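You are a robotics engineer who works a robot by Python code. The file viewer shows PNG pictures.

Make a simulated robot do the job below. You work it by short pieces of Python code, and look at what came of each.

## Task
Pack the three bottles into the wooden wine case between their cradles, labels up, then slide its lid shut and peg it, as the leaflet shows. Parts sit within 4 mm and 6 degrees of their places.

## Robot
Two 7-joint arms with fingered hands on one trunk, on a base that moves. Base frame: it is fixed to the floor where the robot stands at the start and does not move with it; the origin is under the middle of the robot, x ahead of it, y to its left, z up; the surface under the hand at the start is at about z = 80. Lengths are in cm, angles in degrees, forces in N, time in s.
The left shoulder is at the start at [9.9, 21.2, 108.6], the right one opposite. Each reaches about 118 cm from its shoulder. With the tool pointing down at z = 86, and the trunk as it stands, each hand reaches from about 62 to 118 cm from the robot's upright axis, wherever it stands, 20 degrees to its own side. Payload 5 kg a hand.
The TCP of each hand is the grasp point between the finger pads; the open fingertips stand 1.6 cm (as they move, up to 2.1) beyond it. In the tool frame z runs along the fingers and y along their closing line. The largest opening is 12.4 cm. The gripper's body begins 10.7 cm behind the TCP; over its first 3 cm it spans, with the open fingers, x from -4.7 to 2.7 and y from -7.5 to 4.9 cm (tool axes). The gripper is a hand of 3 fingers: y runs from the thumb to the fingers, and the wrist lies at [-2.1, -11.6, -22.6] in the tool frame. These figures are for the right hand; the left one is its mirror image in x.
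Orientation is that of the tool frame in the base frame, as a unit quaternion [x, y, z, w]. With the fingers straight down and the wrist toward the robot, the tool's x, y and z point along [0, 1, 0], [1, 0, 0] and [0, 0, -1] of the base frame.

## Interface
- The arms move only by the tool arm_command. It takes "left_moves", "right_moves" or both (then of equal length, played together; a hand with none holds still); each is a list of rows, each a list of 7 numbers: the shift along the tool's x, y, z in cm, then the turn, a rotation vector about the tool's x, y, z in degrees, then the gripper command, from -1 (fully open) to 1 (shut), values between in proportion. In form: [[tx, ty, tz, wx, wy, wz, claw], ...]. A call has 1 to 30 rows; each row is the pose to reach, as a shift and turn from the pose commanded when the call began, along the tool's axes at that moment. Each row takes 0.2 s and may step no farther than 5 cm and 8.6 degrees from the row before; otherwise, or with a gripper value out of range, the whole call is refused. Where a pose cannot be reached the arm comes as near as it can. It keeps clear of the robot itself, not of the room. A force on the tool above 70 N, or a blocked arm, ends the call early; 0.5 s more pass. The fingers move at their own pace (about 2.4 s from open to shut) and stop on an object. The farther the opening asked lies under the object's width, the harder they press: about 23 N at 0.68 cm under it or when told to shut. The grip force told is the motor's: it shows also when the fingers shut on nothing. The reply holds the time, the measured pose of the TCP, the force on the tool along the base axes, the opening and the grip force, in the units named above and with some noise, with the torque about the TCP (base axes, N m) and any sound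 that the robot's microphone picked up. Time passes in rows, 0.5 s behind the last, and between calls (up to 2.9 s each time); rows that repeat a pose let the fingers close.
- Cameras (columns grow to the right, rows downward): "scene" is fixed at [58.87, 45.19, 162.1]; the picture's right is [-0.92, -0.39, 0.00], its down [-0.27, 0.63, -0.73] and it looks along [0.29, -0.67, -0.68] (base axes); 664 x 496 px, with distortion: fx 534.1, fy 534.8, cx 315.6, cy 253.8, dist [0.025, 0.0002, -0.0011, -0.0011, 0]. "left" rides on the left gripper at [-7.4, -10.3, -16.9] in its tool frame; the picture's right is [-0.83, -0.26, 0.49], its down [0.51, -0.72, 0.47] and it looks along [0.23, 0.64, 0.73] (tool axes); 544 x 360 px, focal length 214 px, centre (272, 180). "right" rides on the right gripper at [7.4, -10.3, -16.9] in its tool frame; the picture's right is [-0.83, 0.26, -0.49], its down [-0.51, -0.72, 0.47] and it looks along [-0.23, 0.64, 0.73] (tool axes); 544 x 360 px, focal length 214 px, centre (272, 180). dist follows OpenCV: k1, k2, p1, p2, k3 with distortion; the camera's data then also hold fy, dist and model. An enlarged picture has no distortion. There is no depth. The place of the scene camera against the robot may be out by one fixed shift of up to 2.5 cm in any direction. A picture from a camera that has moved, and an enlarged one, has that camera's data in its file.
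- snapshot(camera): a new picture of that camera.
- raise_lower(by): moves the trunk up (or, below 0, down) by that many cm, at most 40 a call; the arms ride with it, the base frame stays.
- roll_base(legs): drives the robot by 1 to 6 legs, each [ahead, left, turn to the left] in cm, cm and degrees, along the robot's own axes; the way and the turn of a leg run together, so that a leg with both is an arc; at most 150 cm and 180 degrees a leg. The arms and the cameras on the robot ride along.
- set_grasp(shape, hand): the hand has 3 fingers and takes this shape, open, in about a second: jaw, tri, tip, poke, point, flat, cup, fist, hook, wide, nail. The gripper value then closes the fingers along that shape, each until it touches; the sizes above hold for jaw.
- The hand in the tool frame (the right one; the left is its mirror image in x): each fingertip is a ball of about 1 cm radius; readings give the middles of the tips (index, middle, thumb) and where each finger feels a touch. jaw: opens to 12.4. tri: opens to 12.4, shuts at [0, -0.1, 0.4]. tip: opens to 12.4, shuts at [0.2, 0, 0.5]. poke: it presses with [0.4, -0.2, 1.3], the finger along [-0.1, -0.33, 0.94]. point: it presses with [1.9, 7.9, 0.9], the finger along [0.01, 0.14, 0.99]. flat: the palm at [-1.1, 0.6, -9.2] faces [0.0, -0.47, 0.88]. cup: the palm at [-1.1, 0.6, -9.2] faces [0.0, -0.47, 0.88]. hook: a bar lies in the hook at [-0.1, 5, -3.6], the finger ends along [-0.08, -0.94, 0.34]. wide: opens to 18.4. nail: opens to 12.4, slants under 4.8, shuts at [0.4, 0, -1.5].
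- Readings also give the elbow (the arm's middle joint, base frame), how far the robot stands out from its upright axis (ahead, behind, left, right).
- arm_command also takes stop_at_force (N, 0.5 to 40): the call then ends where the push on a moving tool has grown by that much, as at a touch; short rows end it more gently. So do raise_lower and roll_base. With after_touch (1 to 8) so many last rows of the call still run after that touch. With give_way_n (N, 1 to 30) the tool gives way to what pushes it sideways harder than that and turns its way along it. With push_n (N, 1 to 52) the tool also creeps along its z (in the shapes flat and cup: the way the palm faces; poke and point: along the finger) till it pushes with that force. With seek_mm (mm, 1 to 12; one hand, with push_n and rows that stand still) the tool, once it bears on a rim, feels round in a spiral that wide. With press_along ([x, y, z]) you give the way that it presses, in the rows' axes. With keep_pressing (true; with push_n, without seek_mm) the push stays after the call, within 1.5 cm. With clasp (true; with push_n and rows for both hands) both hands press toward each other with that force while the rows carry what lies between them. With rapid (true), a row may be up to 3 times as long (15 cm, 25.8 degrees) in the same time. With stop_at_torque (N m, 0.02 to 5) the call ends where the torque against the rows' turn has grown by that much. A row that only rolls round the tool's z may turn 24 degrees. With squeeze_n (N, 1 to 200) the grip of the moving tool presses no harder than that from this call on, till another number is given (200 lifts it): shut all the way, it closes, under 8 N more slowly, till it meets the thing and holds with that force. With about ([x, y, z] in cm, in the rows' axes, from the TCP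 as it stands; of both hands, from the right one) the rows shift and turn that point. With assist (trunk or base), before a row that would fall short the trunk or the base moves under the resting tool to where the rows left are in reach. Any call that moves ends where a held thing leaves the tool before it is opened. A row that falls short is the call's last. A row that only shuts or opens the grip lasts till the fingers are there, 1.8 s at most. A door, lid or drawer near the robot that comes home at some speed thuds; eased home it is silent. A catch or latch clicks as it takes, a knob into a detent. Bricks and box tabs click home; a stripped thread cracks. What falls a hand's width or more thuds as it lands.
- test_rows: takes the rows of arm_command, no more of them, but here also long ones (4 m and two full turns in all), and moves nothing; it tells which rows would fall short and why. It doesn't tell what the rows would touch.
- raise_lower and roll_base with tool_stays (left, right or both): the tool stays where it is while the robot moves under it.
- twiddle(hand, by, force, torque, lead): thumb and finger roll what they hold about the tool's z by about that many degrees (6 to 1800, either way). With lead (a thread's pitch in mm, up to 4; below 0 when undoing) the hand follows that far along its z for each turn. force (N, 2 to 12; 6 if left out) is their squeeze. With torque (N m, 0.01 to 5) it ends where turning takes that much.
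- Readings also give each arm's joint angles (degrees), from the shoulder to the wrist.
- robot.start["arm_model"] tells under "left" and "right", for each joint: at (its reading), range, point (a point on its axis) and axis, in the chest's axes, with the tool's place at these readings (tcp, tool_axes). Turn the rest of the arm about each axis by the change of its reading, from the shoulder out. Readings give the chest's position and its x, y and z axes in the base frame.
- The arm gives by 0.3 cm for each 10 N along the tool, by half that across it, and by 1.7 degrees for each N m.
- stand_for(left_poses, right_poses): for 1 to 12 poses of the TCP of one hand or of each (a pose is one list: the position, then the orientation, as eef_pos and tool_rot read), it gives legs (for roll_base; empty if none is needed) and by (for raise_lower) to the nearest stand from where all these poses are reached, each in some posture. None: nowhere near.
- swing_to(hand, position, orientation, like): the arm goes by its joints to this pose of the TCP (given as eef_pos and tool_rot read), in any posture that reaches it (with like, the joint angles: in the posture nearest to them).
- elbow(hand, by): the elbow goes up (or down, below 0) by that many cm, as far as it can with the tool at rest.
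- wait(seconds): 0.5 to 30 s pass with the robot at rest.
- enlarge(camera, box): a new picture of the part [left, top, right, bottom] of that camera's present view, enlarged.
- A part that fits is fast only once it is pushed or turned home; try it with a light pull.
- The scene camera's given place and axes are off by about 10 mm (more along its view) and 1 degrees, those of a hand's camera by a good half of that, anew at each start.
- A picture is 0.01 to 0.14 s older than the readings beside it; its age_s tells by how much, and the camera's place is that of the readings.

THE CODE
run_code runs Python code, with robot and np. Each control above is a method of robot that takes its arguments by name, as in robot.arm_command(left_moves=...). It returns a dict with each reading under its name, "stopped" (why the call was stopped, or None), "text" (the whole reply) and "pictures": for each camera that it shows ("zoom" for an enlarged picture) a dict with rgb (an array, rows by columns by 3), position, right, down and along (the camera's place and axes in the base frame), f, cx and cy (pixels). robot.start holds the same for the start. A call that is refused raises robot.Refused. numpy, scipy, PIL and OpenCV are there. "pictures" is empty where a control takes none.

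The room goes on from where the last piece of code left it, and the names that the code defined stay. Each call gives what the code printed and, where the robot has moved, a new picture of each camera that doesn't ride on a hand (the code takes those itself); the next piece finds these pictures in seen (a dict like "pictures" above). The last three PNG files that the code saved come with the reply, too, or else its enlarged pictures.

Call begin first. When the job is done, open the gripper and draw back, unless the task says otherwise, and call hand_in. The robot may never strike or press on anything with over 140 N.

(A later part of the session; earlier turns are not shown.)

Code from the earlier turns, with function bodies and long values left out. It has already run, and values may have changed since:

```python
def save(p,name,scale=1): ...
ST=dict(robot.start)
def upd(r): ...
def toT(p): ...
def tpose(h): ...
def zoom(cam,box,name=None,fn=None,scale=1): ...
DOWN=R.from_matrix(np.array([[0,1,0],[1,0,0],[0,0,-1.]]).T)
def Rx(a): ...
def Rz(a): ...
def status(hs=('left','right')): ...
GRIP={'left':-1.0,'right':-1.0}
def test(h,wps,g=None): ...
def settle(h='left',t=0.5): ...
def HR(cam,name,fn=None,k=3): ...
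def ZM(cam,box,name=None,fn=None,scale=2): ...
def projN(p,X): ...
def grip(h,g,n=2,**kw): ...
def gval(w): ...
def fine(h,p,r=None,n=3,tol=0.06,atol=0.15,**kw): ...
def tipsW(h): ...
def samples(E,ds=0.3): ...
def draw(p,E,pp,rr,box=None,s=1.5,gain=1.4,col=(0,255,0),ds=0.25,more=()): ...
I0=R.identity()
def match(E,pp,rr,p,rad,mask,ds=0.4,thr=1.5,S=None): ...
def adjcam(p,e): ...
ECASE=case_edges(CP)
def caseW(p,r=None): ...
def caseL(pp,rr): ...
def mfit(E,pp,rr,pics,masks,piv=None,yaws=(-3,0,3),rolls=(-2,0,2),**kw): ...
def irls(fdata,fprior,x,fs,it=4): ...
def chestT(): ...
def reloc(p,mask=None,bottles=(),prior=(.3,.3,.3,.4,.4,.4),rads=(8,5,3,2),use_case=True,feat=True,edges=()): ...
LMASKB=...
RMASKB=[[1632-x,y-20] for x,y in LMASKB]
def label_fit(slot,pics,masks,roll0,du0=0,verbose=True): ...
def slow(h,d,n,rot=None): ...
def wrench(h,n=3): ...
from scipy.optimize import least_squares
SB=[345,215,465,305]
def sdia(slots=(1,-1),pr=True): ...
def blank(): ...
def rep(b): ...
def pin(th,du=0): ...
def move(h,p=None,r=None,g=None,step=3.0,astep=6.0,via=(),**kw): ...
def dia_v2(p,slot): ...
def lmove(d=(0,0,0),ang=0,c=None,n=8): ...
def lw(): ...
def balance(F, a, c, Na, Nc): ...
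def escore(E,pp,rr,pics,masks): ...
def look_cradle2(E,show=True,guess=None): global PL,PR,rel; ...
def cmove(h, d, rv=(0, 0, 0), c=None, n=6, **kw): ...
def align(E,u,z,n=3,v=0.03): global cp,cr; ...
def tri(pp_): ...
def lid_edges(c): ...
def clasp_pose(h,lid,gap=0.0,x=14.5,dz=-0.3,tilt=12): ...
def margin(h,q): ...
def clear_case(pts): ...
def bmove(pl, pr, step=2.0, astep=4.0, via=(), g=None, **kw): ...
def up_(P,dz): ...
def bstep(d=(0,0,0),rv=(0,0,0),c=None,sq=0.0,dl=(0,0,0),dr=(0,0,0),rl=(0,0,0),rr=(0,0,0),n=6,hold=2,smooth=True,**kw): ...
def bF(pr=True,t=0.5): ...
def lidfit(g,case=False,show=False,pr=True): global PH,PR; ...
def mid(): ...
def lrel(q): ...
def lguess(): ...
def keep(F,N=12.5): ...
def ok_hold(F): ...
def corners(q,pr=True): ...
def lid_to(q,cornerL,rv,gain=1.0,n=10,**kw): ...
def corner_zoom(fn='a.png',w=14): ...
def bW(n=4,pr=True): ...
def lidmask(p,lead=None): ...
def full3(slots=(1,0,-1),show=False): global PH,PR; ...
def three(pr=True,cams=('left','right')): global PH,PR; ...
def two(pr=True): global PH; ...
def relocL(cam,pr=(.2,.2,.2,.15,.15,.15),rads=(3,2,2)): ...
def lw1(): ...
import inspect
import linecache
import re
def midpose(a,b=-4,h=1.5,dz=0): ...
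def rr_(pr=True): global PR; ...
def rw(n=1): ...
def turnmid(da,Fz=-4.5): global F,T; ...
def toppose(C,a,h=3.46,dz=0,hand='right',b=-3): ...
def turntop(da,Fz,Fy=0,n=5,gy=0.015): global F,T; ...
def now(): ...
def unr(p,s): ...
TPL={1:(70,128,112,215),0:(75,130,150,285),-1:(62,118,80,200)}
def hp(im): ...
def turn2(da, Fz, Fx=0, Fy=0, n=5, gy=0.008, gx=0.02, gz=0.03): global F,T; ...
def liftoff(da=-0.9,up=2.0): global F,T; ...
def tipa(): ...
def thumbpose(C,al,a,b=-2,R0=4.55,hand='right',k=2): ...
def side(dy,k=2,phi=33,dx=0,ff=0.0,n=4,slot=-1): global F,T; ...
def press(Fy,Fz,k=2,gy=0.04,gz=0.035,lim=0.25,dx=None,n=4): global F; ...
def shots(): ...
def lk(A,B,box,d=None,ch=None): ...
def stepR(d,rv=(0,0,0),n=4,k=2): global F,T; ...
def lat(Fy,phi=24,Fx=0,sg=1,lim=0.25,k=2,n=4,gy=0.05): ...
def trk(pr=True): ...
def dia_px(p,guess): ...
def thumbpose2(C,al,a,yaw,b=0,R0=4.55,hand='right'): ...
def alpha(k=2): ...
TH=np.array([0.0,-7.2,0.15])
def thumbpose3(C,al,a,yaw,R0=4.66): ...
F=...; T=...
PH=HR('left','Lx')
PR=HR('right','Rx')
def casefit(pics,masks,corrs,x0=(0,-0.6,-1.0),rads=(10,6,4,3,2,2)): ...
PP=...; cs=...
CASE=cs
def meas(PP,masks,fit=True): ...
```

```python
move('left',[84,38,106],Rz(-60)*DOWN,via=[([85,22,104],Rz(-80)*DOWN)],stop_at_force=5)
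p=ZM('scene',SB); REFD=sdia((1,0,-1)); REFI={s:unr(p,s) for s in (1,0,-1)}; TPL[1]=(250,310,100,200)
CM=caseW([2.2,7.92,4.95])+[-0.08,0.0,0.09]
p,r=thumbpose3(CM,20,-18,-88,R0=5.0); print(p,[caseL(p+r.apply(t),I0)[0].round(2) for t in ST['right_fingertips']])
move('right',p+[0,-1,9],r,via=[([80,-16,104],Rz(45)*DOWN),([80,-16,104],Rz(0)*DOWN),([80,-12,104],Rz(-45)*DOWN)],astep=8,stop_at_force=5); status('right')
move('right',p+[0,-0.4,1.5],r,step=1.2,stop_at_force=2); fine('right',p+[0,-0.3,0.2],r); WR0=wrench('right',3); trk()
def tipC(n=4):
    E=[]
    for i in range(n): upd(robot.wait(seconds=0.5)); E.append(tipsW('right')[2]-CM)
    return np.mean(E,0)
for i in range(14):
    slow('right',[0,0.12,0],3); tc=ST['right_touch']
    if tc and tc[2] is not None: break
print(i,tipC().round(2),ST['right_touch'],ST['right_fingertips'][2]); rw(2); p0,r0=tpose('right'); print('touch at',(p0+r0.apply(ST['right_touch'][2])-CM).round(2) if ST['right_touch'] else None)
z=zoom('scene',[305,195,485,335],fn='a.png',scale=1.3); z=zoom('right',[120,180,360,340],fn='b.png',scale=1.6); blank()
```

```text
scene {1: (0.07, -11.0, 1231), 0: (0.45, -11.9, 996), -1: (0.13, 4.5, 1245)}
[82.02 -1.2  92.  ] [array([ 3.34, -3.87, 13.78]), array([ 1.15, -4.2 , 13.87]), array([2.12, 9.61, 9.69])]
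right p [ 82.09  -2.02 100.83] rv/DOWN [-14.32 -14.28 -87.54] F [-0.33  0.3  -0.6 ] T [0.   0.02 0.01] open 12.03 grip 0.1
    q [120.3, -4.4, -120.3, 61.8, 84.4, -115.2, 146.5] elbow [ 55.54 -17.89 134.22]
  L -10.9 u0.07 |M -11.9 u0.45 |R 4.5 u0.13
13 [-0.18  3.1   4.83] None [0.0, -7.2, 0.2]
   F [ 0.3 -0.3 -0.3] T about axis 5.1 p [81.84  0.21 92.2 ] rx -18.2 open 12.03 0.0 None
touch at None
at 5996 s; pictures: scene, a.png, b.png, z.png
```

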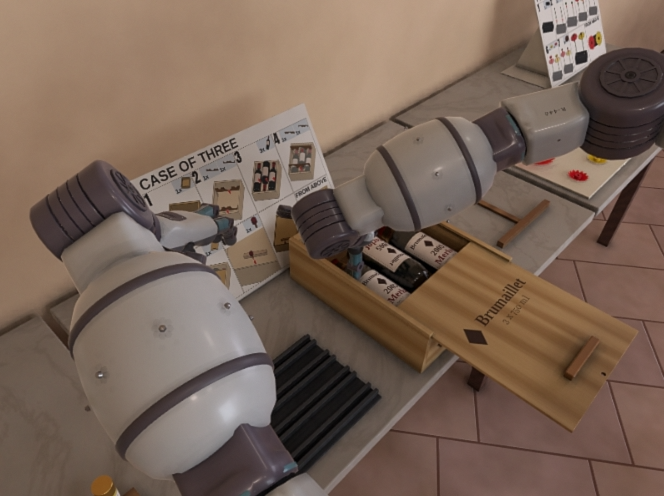

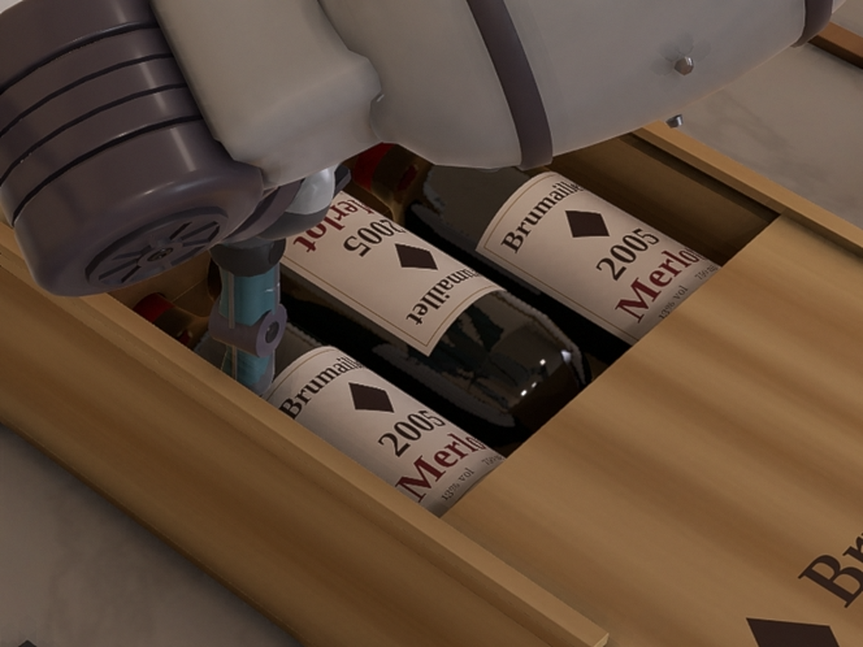

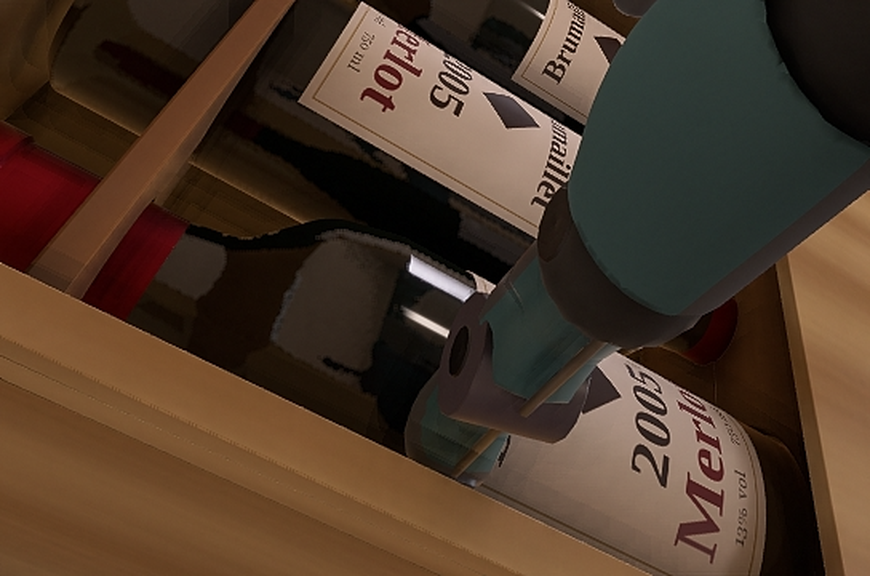

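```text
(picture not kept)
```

```python
slow('right',[0,-0.45,0],4); slow('right',[0,0,-0.65],5); print(tipC(2).round(2),ST['right_touch'])
for i in range(14):
    slow('right',[0,0.08,0],3); tc=ST['right_touch']
    if tc and tc[2] is not None: break
print(i,tipC().round(2),ST['right_touch'],ST['right_fingertips'][2]); rw(2); p0,r0=tpose('right'); print('touch at',(p0+r0.apply(ST['right_touch'][2])-CM).round(2) if ST['right_touch'] else None)
blank()
```

```text
[-0.11  2.73  4.32] None
12 [-0.18  3.56  4.27] [None, None, [0.47, -8.37, -0.36]] [-0.01, -7.41, 0.05]
   F [ 0.2 -4.6 -1.5] T about axis 16.2 p [81.81  0.63 91.54] rx -18.4 open 11.9 0.0 [None, None, [0.49, -8.46, 0.37]]
touch at [0.26 4.71 3.5 ]
at 6018 s; pictures: scene, z.png
```

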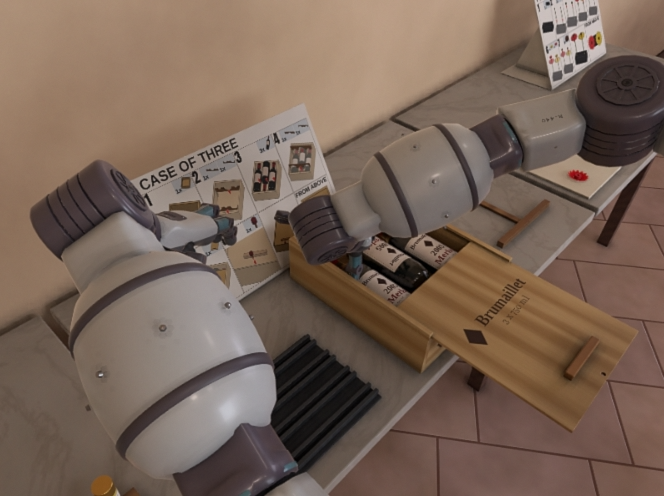

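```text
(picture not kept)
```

```python
slow('right',[0,-0.6,0.5],4)
def touchscan(vs,a,yaw,z0=5.2):
    out=[]
    for v in vs:
        r=Rx(a)*Rz(yaw)*DOWN; p=CM+[0,v,np.sqrt(max(z0**2-v**2,1))]-r.apply(TH); p0,r0=tpose('right')
        move('right',p,r,via=[(p0+[0,0,0.6],r0),(np.r_[p[:2],max(p[2],p0[2])+0.6],r)] if out else [],step=0.8,astep=5)
        for i in range(12):
            slow('right',[0,0,-0.12],2); tc=ST['right_touch']
            if tc and tc[2] is not None: break
        e=tipC(3); p0,r0=tpose('right'); print(v,'tip',e.round(2),'r %.2f'%np.hypot(e[1],e[2]),ST['right_touch'],'F',(toT(ST['right_force'])-WR0[0]).round(1)); out.append(e)
    return np.array(out)
E=touchscan([3.0,1.7,0.3],-5,-88,z0=5.15)
c=least_squares(lambda y:np.hypot(E[:,1]-y[0],E[:,2]-y[1])-4.68,[0,0]); print(c.x.round(2),c.fun.round(2)); trk(); blank()
```

```text
3.0 tip [0.2  3.41 4.15] r 5.37 [None, None, [0.42, -8.88, 0.29]] F [-0.3 -1.1  0.1]
1.7 tip [0.01 1.82 4.49] r 4.84 [None, None, [0.04, -7.31, 1.21]] F [-0.4 -0.   1.1]
0.3 tip [-0.01  0.37  4.83] r 4.84 [None, None, [0.01, -7.12, 1.28]] F [-0.4 -1.  -0.4]
[0.93 0.08] [ 0.09 -0.18  0.1 ]
  L -10.7 u0.07 |M -11.6 u0.45 |R 5.1 u0.13
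at 6036 s; pictures: scene, z.png
```

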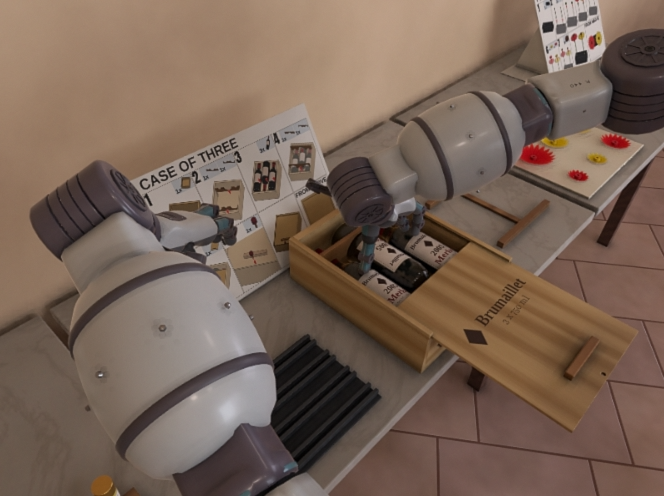

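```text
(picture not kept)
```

```python
CM=CM+[0,0.1,0.12]
p,r=thumbpose3(CM,23,-6,-88)
p0,r0=tpose('right'); move('right',p+[0,0,0.7],r,via=[(p0+[0,0,0.6],r0)],step=0.6,astep=4); fine('right',p+[0,0,0.35],r,n=2); WR0=wrench('right',3)
def land():
    global F,T
    for i in range(10):
        slow('right',[0,0,-0.17],2); F=toT(ST['right_force'])-WR0[0]
        if F[2]>1.3: break
    tipa()
HIST=[]
def creep(Fz,slot,sg,N,H=0.5,Fx=-2.0,stop=99,rest=3):
    # sg: +1 if the roll reading is to rise
    global F,T
    for i in range(N):
        dz=np.clip((F[2]-Fz)*0.04,-.45,.2)
        cmove('right',[np.clip((F[0]-Fx)*0.04,-.1,.1),np.clip((F[1]-sg*H)*0.03,-.08,.08)-sg*dz*0.25,dz],(sg*dz*1.5,0,0),c=tipsW('right')[2],n=3)
        w=wrench('right',rest); F=w[0]-WR0[0]; p,r=tpose('right'); T=(w[1]-WR0[1]+np.cross(p-CM,F))[0]; o=trk(False)
        ref=o[0][1]+9.3 if 0 in o else np.nan; v={s:o[s][1]-ref for s in o}; HIST.append((ST['time_s'],F.copy(),v,o))
        print('%.0f'%ST['time_s'],F.round(1),'T %.0f al %.0f tipy %.2f'%(T,alpha(),ST['right_fingertips'][2][1]),'ref %.1f'%ref,' '.join('%s %.2f u%.2f'%('RML'[s+1],v[s],o[s][0]) for s in (1,-1) if s in v))
        if slot not in v or sg*v[slot]>stop or abs(alpha())>38: break
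land(); creep(14.5,1,1,8); blank()
```

```text
index r 13.45 al -66 | thumb r 4.74 al 23
6048 [-1.1  2.5  5.1] T 1 al 25 tipy -7.09 ref -2.4 L -8.45 u0.08 R 7.63 u0.13
6053 [-1.3  0.9 11.3] T 14 al 26 tipy -7.04 ref -2.4 L -6.88 u0.09 R 7.63 u0.13
6057 [-2.5  1.1 11. ] T 16 al 28 tipy -7.04 ref -2.4 L -6.96 u0.10 R 7.64 u0.13
6062 [-1.8  1.1 12.6] T 18 al 27 tipy -7.01 ref -2.4 L -6.56 u0.10 R 7.64 u0.13
6067 [-2.   1.8 13.8] T 19 al 28 tipy -7.01 ref -2.4 L -6.42 u0.11 R 7.65 u0.13
6072 [-2.6  1.2 14.6] T 23 al 28 tipy -7.01 ref -2.4 L -5.99 u0.11 R 7.65 u0.13
6076 [-1.6  1.1 14.9] T 24 al 29 tipy -7.01 ref -2.4 L -5.75 u0.10 R 7.66 u0.13
6081 [-2.4  1.2 14.7] T 26 al 29 tipy -7.01 ref -2.4 L -5.61 u0.11 R 7.66 u0.13
at 6082 s; pictures: scene, z.png
```

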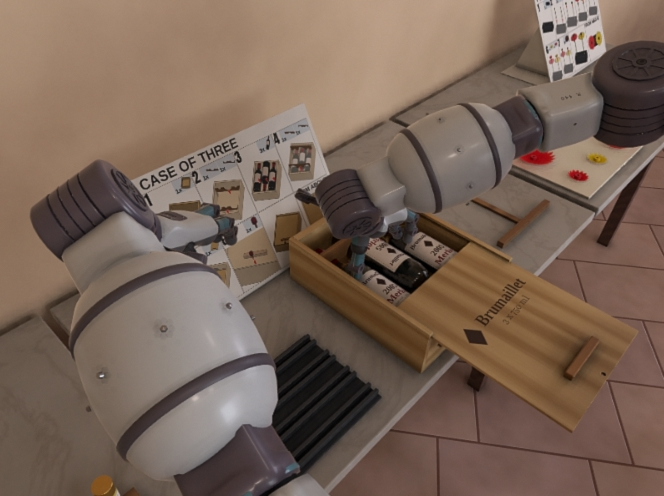

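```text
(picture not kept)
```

```python
creep(16.5,1,1,8,stop=-3.5); blank()
```

```text
6088 [-2.5  1.1 14.8] T 24 al 29 tipy -7.01 ref -2.4 L -5.58 u0.11 R 7.66 u0.13
6092 [-2.3  0.8 15.8] T 29 al 30 tipy -6.89 ref -2.4 L -4.70 u0.12 R 7.66 u0.13
6097 [-1.6  0.9 16.3] T 30 al 30 tipy -6.88 ref -2.4 L -4.43 u0.11 R 7.69 u0.13
6101 [-1.7  0.9 16.4] T 30 al 30 tipy -6.88 ref -2.4 L -4.42 u0.11 R 7.69 u0.13
6106 [-1.8  1.1 16.5] T 28 al 30 tipy -6.88 ref -2.4 L -4.39 u0.11 R 7.69 u0.13
6111 [-2.8  1.5 15.1] T 27 al 31 tipy -6.88 ref -2.4 L -4.40 u0.12 R 7.70 u0.13
6115 [-1.4  1.1 16.8] T 29 al 30 tipy -6.88 ref -2.4 L -3.81 u0.12 R 7.70 u0.13
6120 [-1.7  1.  16.3] T 29 al 30 tipy -6.88 ref -2.4 L -3.74 u0.12 R 7.71 u0.13
at 6121 s; pictures: scene, z.png
```

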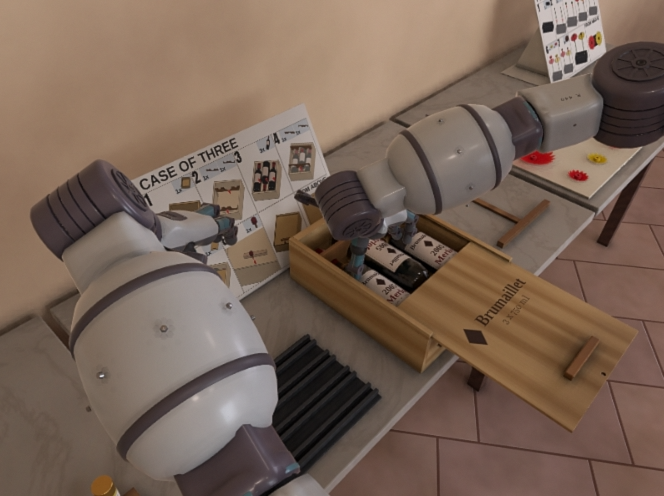

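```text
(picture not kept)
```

```python
creep(17.7,1,1,4,stop=-2.8,H=0.9); 
if HIST[-1][2].get(1,9)<-2.8: creep(19,1,1,4,stop=-2.5,H=0.9)
blank()
```

```text
6126 [-2.4  1.1 17.6] T 30 al 29 tipy -6.88 ref -2.4 L -3.61 u0.13 R 7.72 u0.13
6131 [-1.9  0.9 16.5] T 30 al 29 tipy -6.88 ref -2.4 L -3.63 u0.12 R 7.71 u0.13
6136 [-1.5  1.1 17.9] T 31 al 29 tipy -6.88 ref -2.4 L -3.47 u0.12 R 7.73 u0.13
6140 [-1.7  1.2 18. ] T 31 al 30 tipy -6.88 ref -2.4 L -3.39 u0.13 R 7.73 u0.13
6145 [-1.6  1.2 16.8] T 30 al 31 tipy -6.88 ref -2.4 L -3.41 u0.13 R 7.73 u0.13
6150 [-1.6  1.2 16.7] T 32 al 31 tipy -6.88 ref -2.4 L -3.41 u0.13 R 7.73 u0.13
6154 [-1.9  1.5 18.8] T 35 al 33 tipy -6.88 ref -2.4 L -3.18 u0.13 R 7.73 u0.13
6159 [-1.7  1.7 19.8] T 33 al 33 tipy -6.88 ref -2.4 L -3.14 u0.13 R 7.73 u0.13
at 6160 s; pictures: scene, z.png
```

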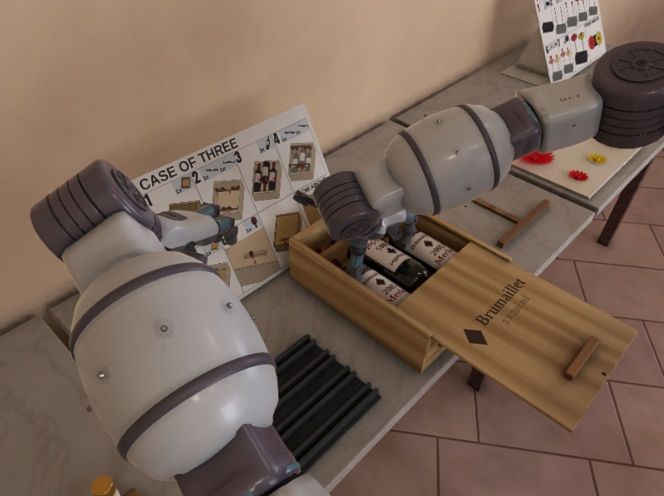

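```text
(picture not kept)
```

```python
def unload(sg,up=1.0):
    global F
    # retrace the loading, then rise along the surface normal
    dz=F[2]*0.05
    cmove('right',[np.clip(F[0]*0.07,-.3,.3),F[1]*0.05-sg*dz*0.15,dz],(sg*dz*1.5,0,0),c=tipsW('right')[2],n=4)
    cmove('right',[0,sg*0.3*up,up],n=3); F=toT(ST['right_force'])-WR0[0]
def rel(pr=True):
    o=trk(False); ref=o[0][1]+9.3 if 0 in o else np.nan; v={s:o[s][1]-ref for s in o}
    if pr: print('   ref %.1f'%ref,' '.join('%s %.2f u%.2f'%('RML'[s+1],v[s],o[s][0]) for s in (1,-1) if s in v))
    return v
unload(1); rel()
p0,r0=tpose('right'); move('right',p0+[0,-1.5,7],r0,step=1.5); rel()
upd(robot.set_grasp(shape='wide',hand='right')); GRIP['right']=-1; grip('right',-1,3,squeeze_n=200); blank()
```

```text
ref -2.6 L -6.79 u0.13 R 7.92 u0.13
   ref -2.5 L -6.86 u0.13 R 7.84 u0.13
right opening 18.36 grip 0.1 tips [[0.79, 10.19, -1.93], [-1.6, 10.28, -1.78], [0.03, -10.32, -2.08]]
at 6168 s; pictures: scene, z.png
```

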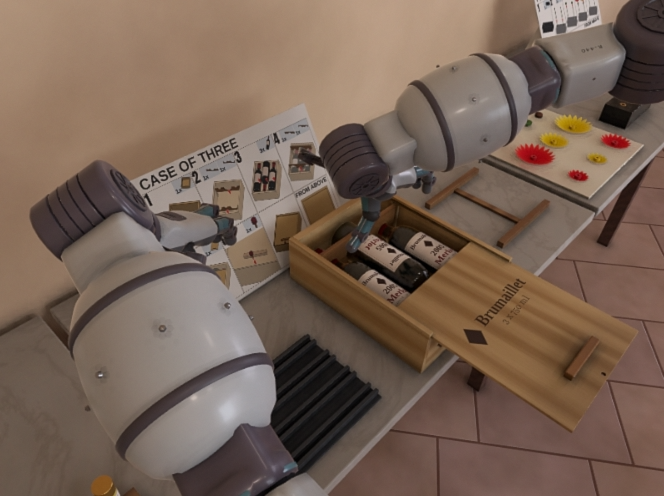

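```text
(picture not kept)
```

```python
TH=np.array([0.03,-10.35,-2.08]); CM=CM+[0.1,0,0]
p,r=thumbpose3(CM,24,-9,-88); print([caseL(p+r.apply(t),I0)[0].round(2) for t in ST['right_fingertips']])
move('right',p+[0,-0.3,3],r,step=1.2,stop_at_force=2); move('right',p+[0,0,0.8],r,step=0.6,stop_at_force=2); fine('right',p+[0,0,0.5],r,n=2); WR0=wrench('right',3); rel()
land(); print(ST['right_touch'])
def ramp(slot,sg,N,dz=-0.3,H=0.07,Fx=-1.0,Fmax=30,stop=99,kr=2.6,gy=0.03):
    global F,T
    for i in range(N):
        Fp=F[2]
        cmove('right',[np.clip((F[0]-Fx)*0.04,-.1,.1),np.clip((F[1]-sg*H*F[2])*gy,-.1,.1)+sg*dz*0.0,dz],(sg*dz*kr,0,0),c=tipsW('right')[2],n=3)
        w=wrench('right',1); F=w[0]-WR0[0]; p,r=tpose('right'); T=(w[1]-WR0[1]+np.cross(p-CM,F))[0]; v=rel(False); HIST.append((ST['time_s'],F.copy(),v,None)); tc=ST['right_touch'] or [None]*3
        print('%.0f'%ST['time_s'],F.round(1),'T %.0f al %.0f tipy %.2f rx %.1f'%(T,alpha(),ST['right_fingertips'][2][1],np.degrees(np.arcsin(r.apply([0,0,1])[1]))),tc[2],'MORE' if tc[0] or tc[1] else '',' '.join('%s %.2f'%('RML'[s+1],v[s]) for s in (1,-1) if s in v))
        if slot not in v or sg*v[slot]>stop or abs(alpha())>38 or F[2]>Fmax or F[2]<Fp-3: break
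ramp(1,1,8,Fmax=14.5,stop=-1.5); blank()
```

```text
[array([  3.68, -10.36,  12.48]), array([  1.29, -10.55,  12.35]), array([2.22, 9.89, 9.42])]
   ref -2.5 L -6.85 u0.13 R 7.84 u0.13
      index r 19.66 al -69 | thumb r 4.38 al 24
[None, None, [0.02, -10.14, -0.98]]
6182 [ 0.1 -0.1  4.1] T 7 al 27 tipy -10.46 rx -8.6 [0.07, -10.28, -1.11]  L -6.09 R 7.82
6183 [-0.3  0.6  7.4] T 12 al 29 tipy -10.46 rx -9.1 [-0.01, -10.34, -1.2]  L -4.65 R 7.82
6185 [-0.7  1.3  9.7] T 13 al 28 tipy -10.33 rx -9.2 [-0.03, -10.32, -1.23]  L -4.07 R 7.83
6187 [-1.   1.2 12.5] T 22 al 28 tipy -10.31 rx -9.5 [-0.08, -10.25, -1.17]  L -3.66 R 7.83
6188 [-0.7  1.5 17. ] T 23 al 29 tipy -10.31 rx -9.7 [0.03, -10.28, -1.19]  L -3.34 R 7.83
at 6189 s; pictures: scene, z.png
```

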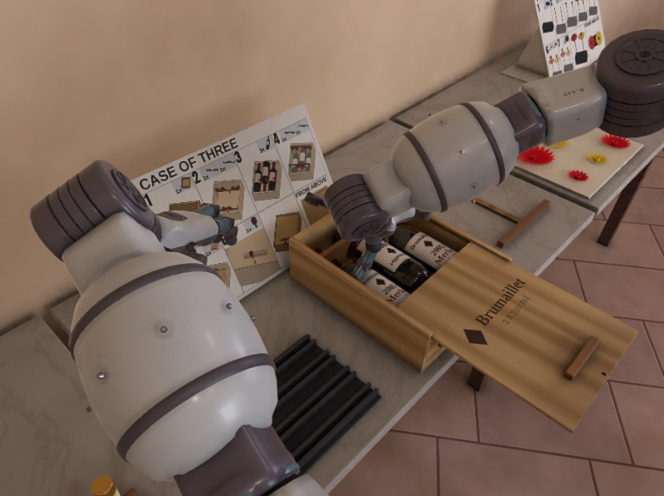

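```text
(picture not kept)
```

```python
ramp(1,1,12,dz=-0.1,H=0.03,Fmax=31,stop=0.5,gy=0.02); blank()
```

```text
6190 [-1.6  0.1 17.3] T 33 al 29 tipy -10.28 rx -9.6 [-0.04, -10.19, -1.15]  L -3.28 R 7.83
6192 [-1.2  0.  18.4] T 37 al 28 tipy -10.27 rx -9.8 [0.05, -10.24, -1.18]  L -3.17 R 7.83
6193 [-1.5 -0.3 18.8] T 35 al 28 tipy -10.27 rx -9.8 [-0.11, -10.3, -1.16]  L -3.16 R 7.82
6195 [-0.9 -0.7 20.3] T 41 al 30 tipy -10.36 rx -10.1 [0.02, -10.3, -1.21]  L -3.03 R 7.81
6196 [-0.2  0.6 19.9] T 38 al 30 tipy -10.36 rx -10.1 [-0.01, -10.22, -1.21]  L -3.08 R 7.83
6198 [ 0.2  1.  22.2] T 43 al 30 tipy -10.34 rx -10.1 [-0.01, -10.25, -1.21]  L -2.98 R 7.84
6199 [-1.1  1.1 22.8] T 44 al 30 tipy -10.34 rx -9.9 [-0.1, -10.31, -1.14]  L -2.91 R 7.85
6201 [-1.1 -0.5 23.7] T 53 al 31 tipy -10.34 rx -10.3 [-0.07, -10.22, -1.23]  L -2.53 R 7.84
6203 [-0.9  5.6 17.1] T 24 al 36 tipy -10.41 rx -11.8 [0.14, -10.14, -1.61]  L 10.78 R 9.09
at 6203 s; pictures: scene, z.png
```

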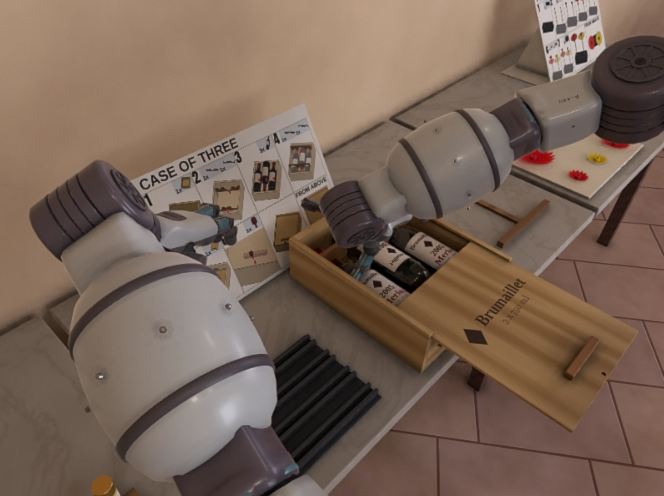

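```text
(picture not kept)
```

```python
unload(1); rel()
p0,r0=tpose('right'); move('right',p0+[0,-1.0,7],r0,step=1.5); rel(); blank()
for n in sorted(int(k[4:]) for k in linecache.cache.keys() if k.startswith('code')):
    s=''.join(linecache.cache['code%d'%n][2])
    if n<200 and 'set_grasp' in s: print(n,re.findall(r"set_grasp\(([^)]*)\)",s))
```

```text
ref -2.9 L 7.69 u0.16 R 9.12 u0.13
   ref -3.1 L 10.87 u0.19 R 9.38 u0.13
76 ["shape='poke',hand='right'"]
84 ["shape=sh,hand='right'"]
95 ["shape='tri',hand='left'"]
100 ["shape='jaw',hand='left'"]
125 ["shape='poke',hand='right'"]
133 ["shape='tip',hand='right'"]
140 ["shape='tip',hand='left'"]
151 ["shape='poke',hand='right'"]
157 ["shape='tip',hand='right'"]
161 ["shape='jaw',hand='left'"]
at 6208 s; pictures: scene, z.png
```

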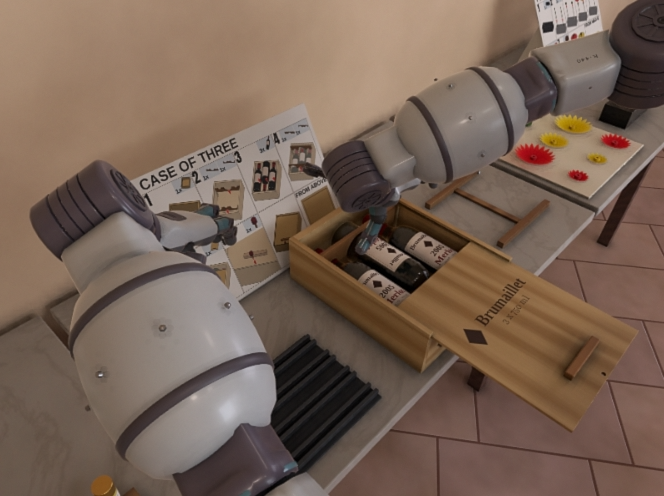

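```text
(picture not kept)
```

```python
upd(robot.set_grasp(shape='jaw',hand='right')); GRIP['right']=-1; grip('right',-1,3,squeeze_n=200); TH=np.array([0.0,-7.2,0.15])
CM=caseW([13.5,-8.0,4.97])+[-0.08,0.1,0.2]
p,r=thumbpose3(CM,5,-6,-90,R0=2.55); print([caseL(p+r.apply(t),I0)[0].round(2) for t in ST['right_fingertips']])
test('right',[(p+[0,0,9],r),(p,r)])
move('right',p+[0,0,9],r,step=2,stop_at_force=3); move('right',p+[0,0,4.5],r,step=1,stop_at_force=2); fine('right',p+[0,0,4.5],r,n=2); WR0=wrench('right',3); rel()
z=zoom('right',[60,170,330,350],fn='a.png',scale=1.8); z=zoom('scene',[330,150,450,260],fn='b.png',scale=1.3); blank()
```

```text
right opening 11.72 grip 0.1 tips [[1.0, 7.09, 0.41], [-1.5, 7.19, 0.44], [-0.02, -7.28, 0.22]] 
[array([ 14.4 , -21.92,   8.95]), array([ 11.9 , -22.02,   8.93]), array([13.4 , -7.61,  7.63])]
every row is in reach
right fingertips at the last pose, as now bent (base frame): [[77.9, -58.8, 88.7], [75.6, -58.0, 88.6], [82.4, -45.1, 87.4]]
   ref -3.1 L 10.88 u0.19 R 9.40 u0.13
at 6228 s; pictures: scene, a.png, b.png, z.png
```

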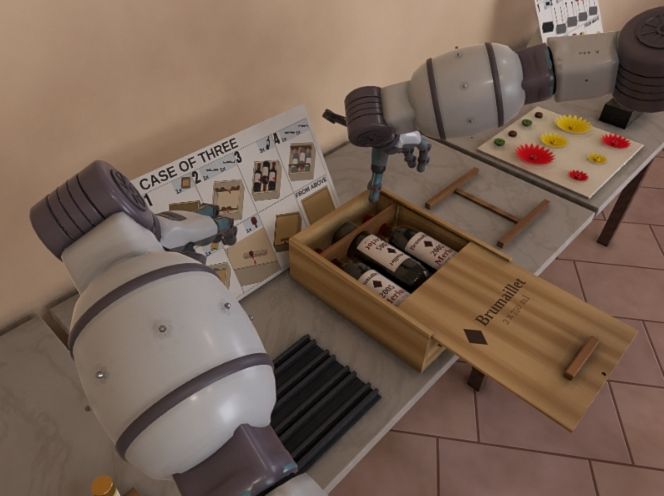

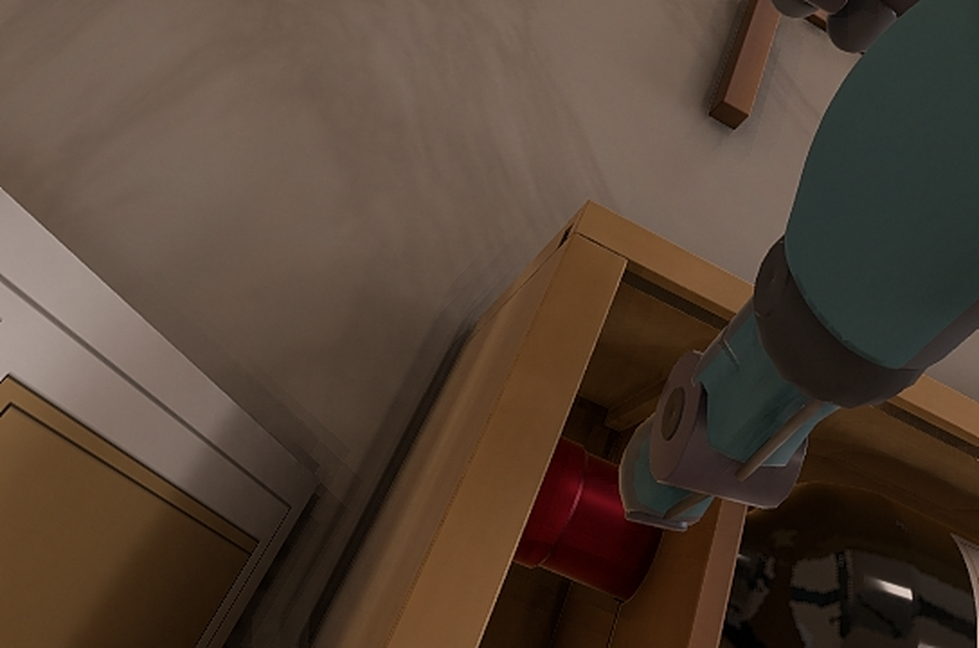

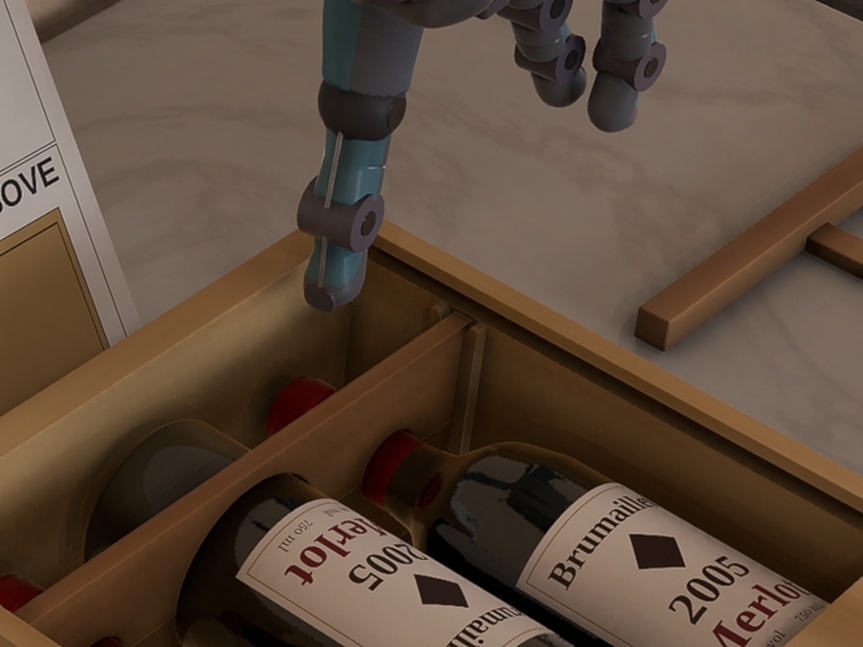

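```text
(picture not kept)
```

```python
CM=CM+[0.25,0,0]; p=p+[0.25,0,0]
res=move('right',p+[0,0,0.6],r,step=0.6,stop_at_force=1.5); rw(); 
if not res['stopped']:
    land(); print(ST['right_touch'],tipC(2).round(2))
    def capstep(dy,dz,n=3,kr=1.6):
        global F,T
        cmove('right',[np.clip(F[0]*0.03,-.08,.08),dy,dz],(dz*kr,0,0),c=tipsW('right')[2],n=n)
        w=wrench('right',1); F=w[0]-WR0[0]; p,r=tpose('right'); e=tipsW('right')[2]-CM; o=trk(False); v=rel(False) if 0 else {s:o[s][1]-(o[0][1]+9.3) for s in o}; tc=ST['right_touch'] or [None]*3
        print('%.0f'%ST['time_s'],F.round(1),'tip',e.round(2),'tipy %.2f rx %.1f'%(ST['right_fingertips'][2][1],np.degrees(np.arcsin(r.apply([0,0,1])[1]))),tc[2],'MORE' if tc[0] or tc[1] else '','M %.1f'%o[0][1],' '.join('%s %.2f u%.2f'%('RML'[s+1],v[s],o[s][0]) for s in (1,-1) if s in v)); return v
    for i in range(9):
        v=capstep(np.clip((F[1]-0.03*F[2])*0.04,-.1,.1),-0.3)
        if F[2]>31 or abs(tipsW('right')[2][1]-CM[1])>1.0: break
blank()
```

```text
F [-0.2  0.  -0.1] T about axis -0.6 p [ 93.43 -18.74  89.01] rx -5.8 open 11.72 0.0 None
      index r 14.46 al -76 | thumb r 2.37 al 9
[None, None, [0.06, -7.18, 1.09]] [-0.04  0.41  2.33]
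6244 [-1.2  2.4  5.8] tip [-0.08  0.47  2.13] tipy -7.10 rx -5.5 [-0.01, -6.89, 0.98]  M -12.2 L 10.79 u0.19 R 9.25 u0.15
6248 [-0.7  2.1 10.4] tip [-0.09  0.44  2.27] tipy -7.07 rx -5.3 [0.11, -6.94, 0.98]  M -12.3 L 10.81 u0.19 R 9.53 u0.16
6251 [-0.1  0.6 11.3] tip [-0.08  0.29  2.09] tipy -6.91 rx -5.6 [-0.2, -7.1, 0.96]  M -12.3 L 10.88 u0.19 R 10.31 u0.15
6254 [-0.3  0.5 15.1] tip [-0.08  0.47  1.9 ] tipy -6.98 rx -5.8 [-0.21, -7.1, 0.79]  M -12.3 L 10.89 u0.18 R 11.22 u0.14
6257 [-0.8  1.2 18. ] tip [-0.    0.61  1.87] tipy -6.97 rx -6.2 [-0.07, -7.02, 0.85]  M -12.4 L 10.93 u0.19 R 11.81 u0.16
6261 [-2.2  0.8 21.1] tip [-0.    0.64  1.75] tipy -6.99 rx -6.1 [0.07, -6.88, 0.73]  M -12.3 L 10.94 u0.19 R 12.87 u0.18
6264 [-1.   1.2 23.7] tip [0.07 0.67 1.78] tipy -6.99 rx -6.4 [0.12, -6.93, 0.58]  M -12.4 L 10.98 u0.19 R 13.34 u0.20
6267 [-0.1  1.6 28.6] tip [0.06 0.72 1.77] tipy -6.99 rx -6.4 [0.18, -6.95, 0.6]  M -12.4 L 10.98 u0.19 R 13.58 u0.20
6270 [ 0.2  1.3 31.4] tip [0.08 0.75 1.79] tipy -6.88 rx -6.2 [0.03, -6.82, 0.58]  M -12.4 L 10.98 u0.18 R 14.00 u0.20
at 6271 s; pictures: scene, z.png
```

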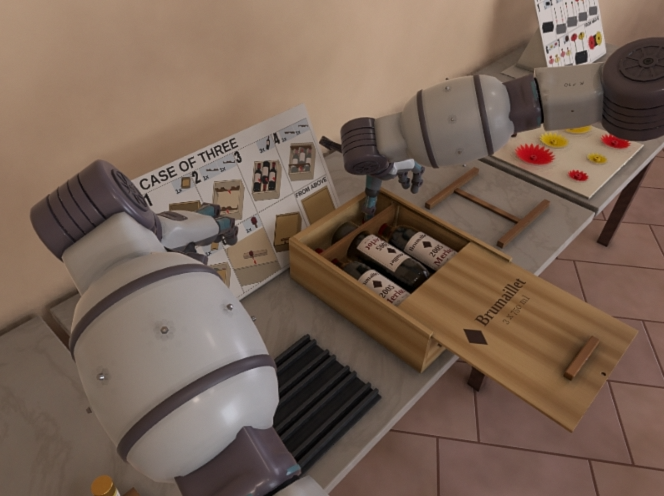

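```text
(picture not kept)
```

```python
for i in range(14):
    v=capstep(-0.11,np.clip((F[2]-31)*0.03,-.1,.1),n=3,kr=0)
    if F[1]>14.5 or F[2]<22 or v.get(-1,0)<0.5: break
blank()
```

```text
6275 [ 0.8  2.3 31.4] tip [0.1  0.66 1.74] tipy -7.04 rx -6.1 [0.05, -6.86, 0.53]  M -12.4 L 11.00 u0.18 R 13.90 u0.20
6278 [-0.1  2.6 30.2] tip [0.06 0.75 1.82] tipy -7.04 rx -6.2 [0.09, -6.91, 0.56]  M -12.4 L 11.01 u0.18 R 13.86 u0.20
6281 [ 0.3  3.9 30.4] tip [-0.02  0.65  1.79] tipy -7.14 rx -6.0 [0.06, -7.05, 0.59]  M -12.4 L 11.02 u0.19 R 13.80 u0.20
6284 [ 0.1  4.6 31.5] tip [-0.03  0.67  1.71] tipy -7.19 rx -6.4 [0.07, -7.02, 0.59]  M -12.4 L 11.03 u0.19 R 13.86 u0.20
6287 [ 0.6  5.6 30.4] tip [0.02 0.64 1.69] tipy -7.19 rx -6.4 [0.07, -7.0, 0.66]  M -12.5 L 11.04 u0.19 R 13.86 u0.20
6290 [ 1.7  6.9 29.7] tip [-0.05  0.63  1.6 ] tipy -7.19 rx -6.4 [0.11, -7.13, 0.6]  M -12.5 L 11.04 u0.19 R 13.77 u0.19
6293 [ 2.5  8.6 30.2] tip [0.02 0.63 1.77] tipy -7.27 rx -6.2 [0.01, -7.28, 0.51]  M -12.5 L 11.08 u0.19 R 13.72 u0.19
6296 [ 1.7  9.3 30.6] tip [0.08 0.56 1.7 ] tipy -7.35 rx -6.0 [0.0, -7.15, 0.54]  M -12.5 L 11.12 u0.19 R 13.42 u0.17
6298 [ 0.7  7.5 29.8] tip [-0.14  0.6   1.9 ] tipy -7.53 rx -6.2 [-0.03, -7.42, 0.56]  M -12.5 L 11.15 u0.19 R 12.99 u0.15
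6301 [-0.3  8.  32.2] tip [0.07 0.57 1.8 ] tipy -7.52 rx -5.9 [0.06, -7.39, 0.52]  M -12.6 L 11.19 u0.19 R 12.63 u0.16
6304 [-0.5  9.  30.9] tip [-0.01  0.62  1.89] tipy -7.63 rx -5.9 [0.03, -7.46, 0.49]  M -12.7 L 11.25 u0.20 R 11.78 u0.18
6307 [-1.6  8.2 31.2] tip [-0.02  0.59  1.89] tipy -7.63 rx -5.9 [0.06, -7.48, 0.48]  M -12.7 L 11.29 u0.20 R 11.72 u0.21
6310 [ 0.3 11.3 30.5] tip [0.01 0.45 1.73] tipy -7.69 rx -6.0 [0.1, -7.61, 0.51]  M -12.8 L 11.36 u0.20 R 11.31 u0.22
6313 [ 1.1 12.3 29.3] tip [-0.04  0.62  1.75] tipy -7.76 rx -6.1 [-0.15, -7.63, 0.5]  M -12.9 L 11.42 u0.20 R 10.81 u0.15
at 6314 s; pictures: scene, z.png
```

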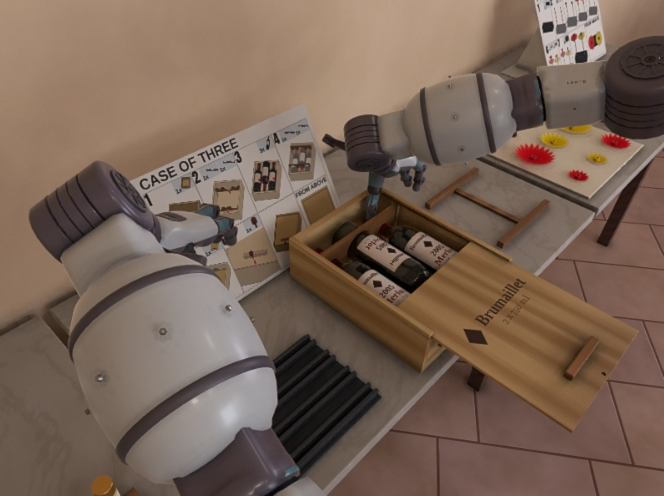

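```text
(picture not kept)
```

```python
for i in range(5):
    v=capstep(np.clip((F[1]-0.25*F[2]*0.7)*0.07,-.1,.4),0.45,kr=1.6)
    if F[2]<2: break
cmove('right',[0,0,0.6],n=3); rel()
p,r=thumbpose3(CM,-6,0,-90,R0=2.4); fine('right',p+[0,0,0.5],r); WR0=wrench('right',3); land(); print(ST['right_touch'],tipC(2).round(2))
for i in range(9):
    v=capstep(np.clip((F[1]-0.08*F[2])*0.04,-.1,.1),-0.33)
    if F[2]>31 or abs(tipsW('right')[2][1]-CM[1])>0.9: break
blank()
```

```text
6318 [ 0.3  8.8 24.4] tip [0.02 0.4  1.91] tipy -7.50 rx -5.8 [-0.09, -7.31, 0.53]  M -13.0 L 11.49 u0.20 R 11.13 u0.13
6321 [-1.   6.8 20.5] tip [-0.06  0.66  1.75] tipy -7.45 rx -5.6 [-0.01, -7.28, 0.59]  M -13.0 L 11.50 u0.20 R 11.50 u0.13
6324 [-0.2  6.9 15.5] tip [-0.05  0.58  1.83] tipy -7.25 rx -6.1 [0.03, -7.05, 0.58]  M -13.1 L 11.57 u0.20 R 11.60 u0.15
6327 [-0.5  4.5  8.5] tip [0.14 0.5  1.9 ] tipy -7.08 rx -5.8 [0.0, -6.91, 0.7]  M -13.1 L 11.58 u0.20 R 11.63 u0.15
6330 [-0.2  2.3  4.7] tip [-0.08  0.61  1.97] tipy -7.03 rx -5.9 [0.1, -6.89, 0.83]  M -13.1 L 11.57 u0.20 R 11.66 u0.15
   ref -3.7 L 11.56 u0.20 R 11.68 u0.15
      index r 14.89 al -82 | thumb r 2.50 al -11
[None, None, [0.02, -7.32, 1.17]] [-0.22 -0.41  2.48]
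6343 [-0.  -0.6  5.6] tip [-0.06 -0.72  2.36] tipy -6.92 rx 0.3 [0.04, -7.69, 1.24]  M -13.0 L 11.56 u0.20 R 11.84 u0.15
6346 [-0.5 -0.1  8.9] tip [ 0.09 -0.68  2.32] tipy -6.94 rx 0.4 [0.43, -7.77, 1.04]  M -12.9 L 11.53 u0.19 R 11.86 u0.16
6350 [-0.2 -0.6 12.6] tip [ 0.05 -0.59  2.34] tipy -7.10 rx 0.2 [0.33, -7.9, 1.12]  M -12.8 L 11.46 u0.19 R 12.00 u0.16
6352 [-0.2 -0.1 15.6] tip [-0.02 -0.64  2.34] tipy -7.15 rx 0.3 [-0.43, -7.96, 1.01]  M -12.7 L 11.36 u0.19 R 11.88 u0.16
6355 [-0.6 -1.2 19.3] tip [-0.13 -0.56  2.28] tipy -7.15 rx 0.3 [-0.57, -7.75, 1.06]  M -12.6 L 11.31 u0.19 R 11.84 u0.17
6358 [-0.5 -0.9 22.9] tip [ 0.08 -0.56  2.08] tipy -7.15 rx 0.3 [-0.62, -7.78, 1.0]  M -12.5 L 11.21 u0.19 R 11.73 u0.19
6361 [-0.7 -0.9 25.9] tip [ 0.02 -0.58  2.15] tipy -7.28 rx 0.0 [-0.66, -7.95, 0.95]  M -12.4 L 11.14 u0.19 R 11.69 u0.20
6364 [-0.3 -1.1 29. ] tip [ 0.14 -0.62  2.27] tipy -7.28 rx 0.4 [-0.54, -8.04, 0.96]  M -12.3 L 11.07 u0.19 R 11.66 u0.21
6367 [ 0.2 -0.7 32.8] tip [ 0.2  -0.66  2.2 ] tipy -7.33 rx 0.4 [-0.6, -8.12, 0.89]  M -12.2 L 11.00 u0.19 R 11.71 u0.21
at 6368 s; pictures: scene, z.png
```

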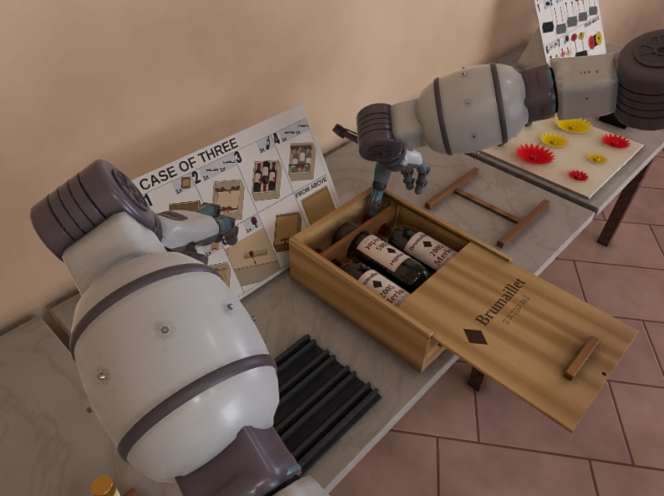

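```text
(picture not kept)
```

```python
for i in range(12):
    v=capstep(-0.1,np.clip((F[2]-31)*0.03,-.1,.1),n=3,kr=0)
    if F[1]>11 or F[2]<22 or v.get(-1,0)<0.5 or tipsW('right')[2][1]-CM[1]<-1.35: break
blank()
```

```text
6372 [ 0.1  2.  31.2] tip [ 0.02 -0.65  2.31] tipy -7.45 rx 0.3 [-0.58, -8.19, 0.89]  M -12.2 L 11.05 u0.19 R 11.75 u0.21
6374 [ 0.6  0.  30.8] tip [ 0.04 -0.56  2.15] tipy -7.63 rx 0.1 [-0.69, -8.31, 0.83]  M -12.3 L 11.10 u0.19 R 11.47 u0.21
6378 [ 1.1  0.5 31.4] tip [ 0.1  -0.53  2.22] tipy -7.63 rx 0.1 [-0.64, -8.3, 0.81]  M -12.4 L 11.16 u0.19 R 11.74 u0.18
6381 [ 0.1  1.9 31. ] tip [ 0.08 -0.56  2.22] tipy -7.63 rx 0.0 [-0.64, -8.33, 0.83]  M -12.5 L 11.21 u0.19 R 11.41 u0.18
6383 [-0.3  2.3 30.3] tip [ 0.07 -0.63  2.14] tipy -7.74 rx -0.1 [-0.63, -8.35, 0.85]  M -12.6 L 11.32 u0.19 R 11.59 u0.19
6386 [-0.1  3.  30.5] tip [ 0.16 -0.72  2.16] tipy -7.70 rx 0.0 [-0.62, -8.56, 0.85]  M -12.9 L 11.49 u0.19 R 11.58 u0.20
6389 [ 0.   4.  30.3] tip [ 0.19 -0.75  2.05] tipy -7.70 rx 0.0 [-0.62, -8.53, 0.8]  M -13.2 L 11.68 u0.20 R 11.65 u0.20
6392 [ 0.6  5.  30.8] tip [-0.06 -0.93  2.04] tipy -7.70 rx 0.1 [-0.57, -8.47, 0.78]  M -13.3 L 11.75 u0.20 R 11.54 u0.19
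6395 [ 1.1  4.9 30.6] tip [-0.06 -0.96  2.04] tipy -7.70 rx 0.1 [-0.46, -8.45, 0.8]  M -13.4 L 11.80 u0.20 R 11.24 u0.18
6397 [ 0.1  5.3 30.1] tip [-0.03 -0.78  2.23] tipy -7.89 rx 0.1 [0.38, -8.78, 0.75]  M -13.4 L 11.81 u0.20 R 11.73 u0.18
6400 [-1.2  5.1 30.3] tip [ 0.01 -0.75  2.18] tipy -7.82 rx 0.1 [0.28, -8.68, 0.68]  M -13.4 L 11.87 u0.20 R 11.69 u0.21
6403 [-0.3  5.3 29.8] tip [-0.14 -0.94  2.13] tipy -7.89 rx 0.2 [0.3, -8.82, 0.66]  M -13.5 L 11.93 u0.20 R 11.42 u0.23
at 6404 s; pictures: scene, z.png
```

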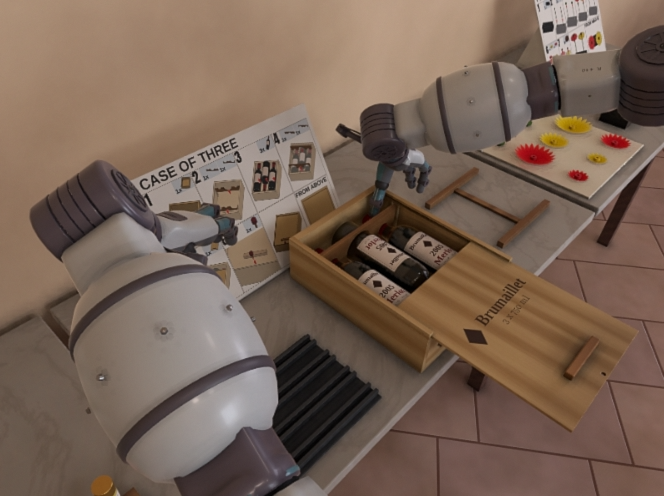

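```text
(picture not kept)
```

```python
for i in range(6):
    v=capstep(np.clip(F[1]*0.12,-.1,.45),0.5,kr=1.6)
    if F[2]<2: break
cmove('right',[0,0,0.8],n=3)
p0,r0=tpose('right'); move('right',p0+[0,0,7],r0,step=1.5,stop_at_force=3); rel()
upd(robot.set_grasp(shape='tip',hand='right')); GRIP['right']=-1; grip('right',gval(3.2),4,squeeze_n=200)
move('right',[84,-12,99],Rz(-90)*DOWN,stop_at_force=4); settle()
PR=HR('right','Rx'); save(PR,'a.png',0.7)
z=zoom('left',[200,60,420,220],fn='b.png',scale=1.8); blank()
```

```text
6408 [ 1.9  3.2 25.3] tip [ 0.17 -0.89  2.2 ] tipy -7.67 rx 0.3 [0.45, -8.66, 0.83]  M -13.5 L 11.95 u0.20 R 11.50 u0.22
6411 [ 1.7  2.1 21.2] tip [ 0.15 -0.73  2.11] tipy -7.63 rx 0.3 [0.35, -8.5, 0.82]  M -13.5 L 11.91 u0.20 R 11.61 u0.22
6414 [-1.4  1.3 17. ] tip [ 0.14 -0.84  2.1 ] tipy -7.18 rx 0.5 [0.32, -8.2, 0.92]  M -13.5 L 11.92 u0.20 R 11.60 u0.23
6418 [-0.4  1.6 12.1] tip [ 0.11 -0.79  2.22] tipy -7.16 rx 0.3 [0.58, -7.99, 0.94]  M -13.5 L 11.94 u0.20 R 11.70 u0.23
6421 [0.8 1.6 6. ] tip [ 0.03 -0.76  2.16] tipy -7.12 rx -0.0 [0.54, -7.95, 1.06]  M -13.5 L 11.95 u0.20 R 11.72 u0.22
6424 [ 0.1 -0.3  0.4] tip [ 0.05 -0.5   2.3 ] tipy -7.28 rx 0.4 [0.01, -7.42, 1.22]  M -13.5 L 11.93 u0.20 R 11.85 u0.22
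   ref -4.5 L 12.16 u0.20 R 11.99 u0.23
right opening 3.05 grip 0.0 tips [[0.14, 2.53, 0.48], [-1.33, -0.38, -5.64], [-0.03, -2.72, 0.37]]
at 6438 s; pictures: scene, a.png, b.png, z.png
```

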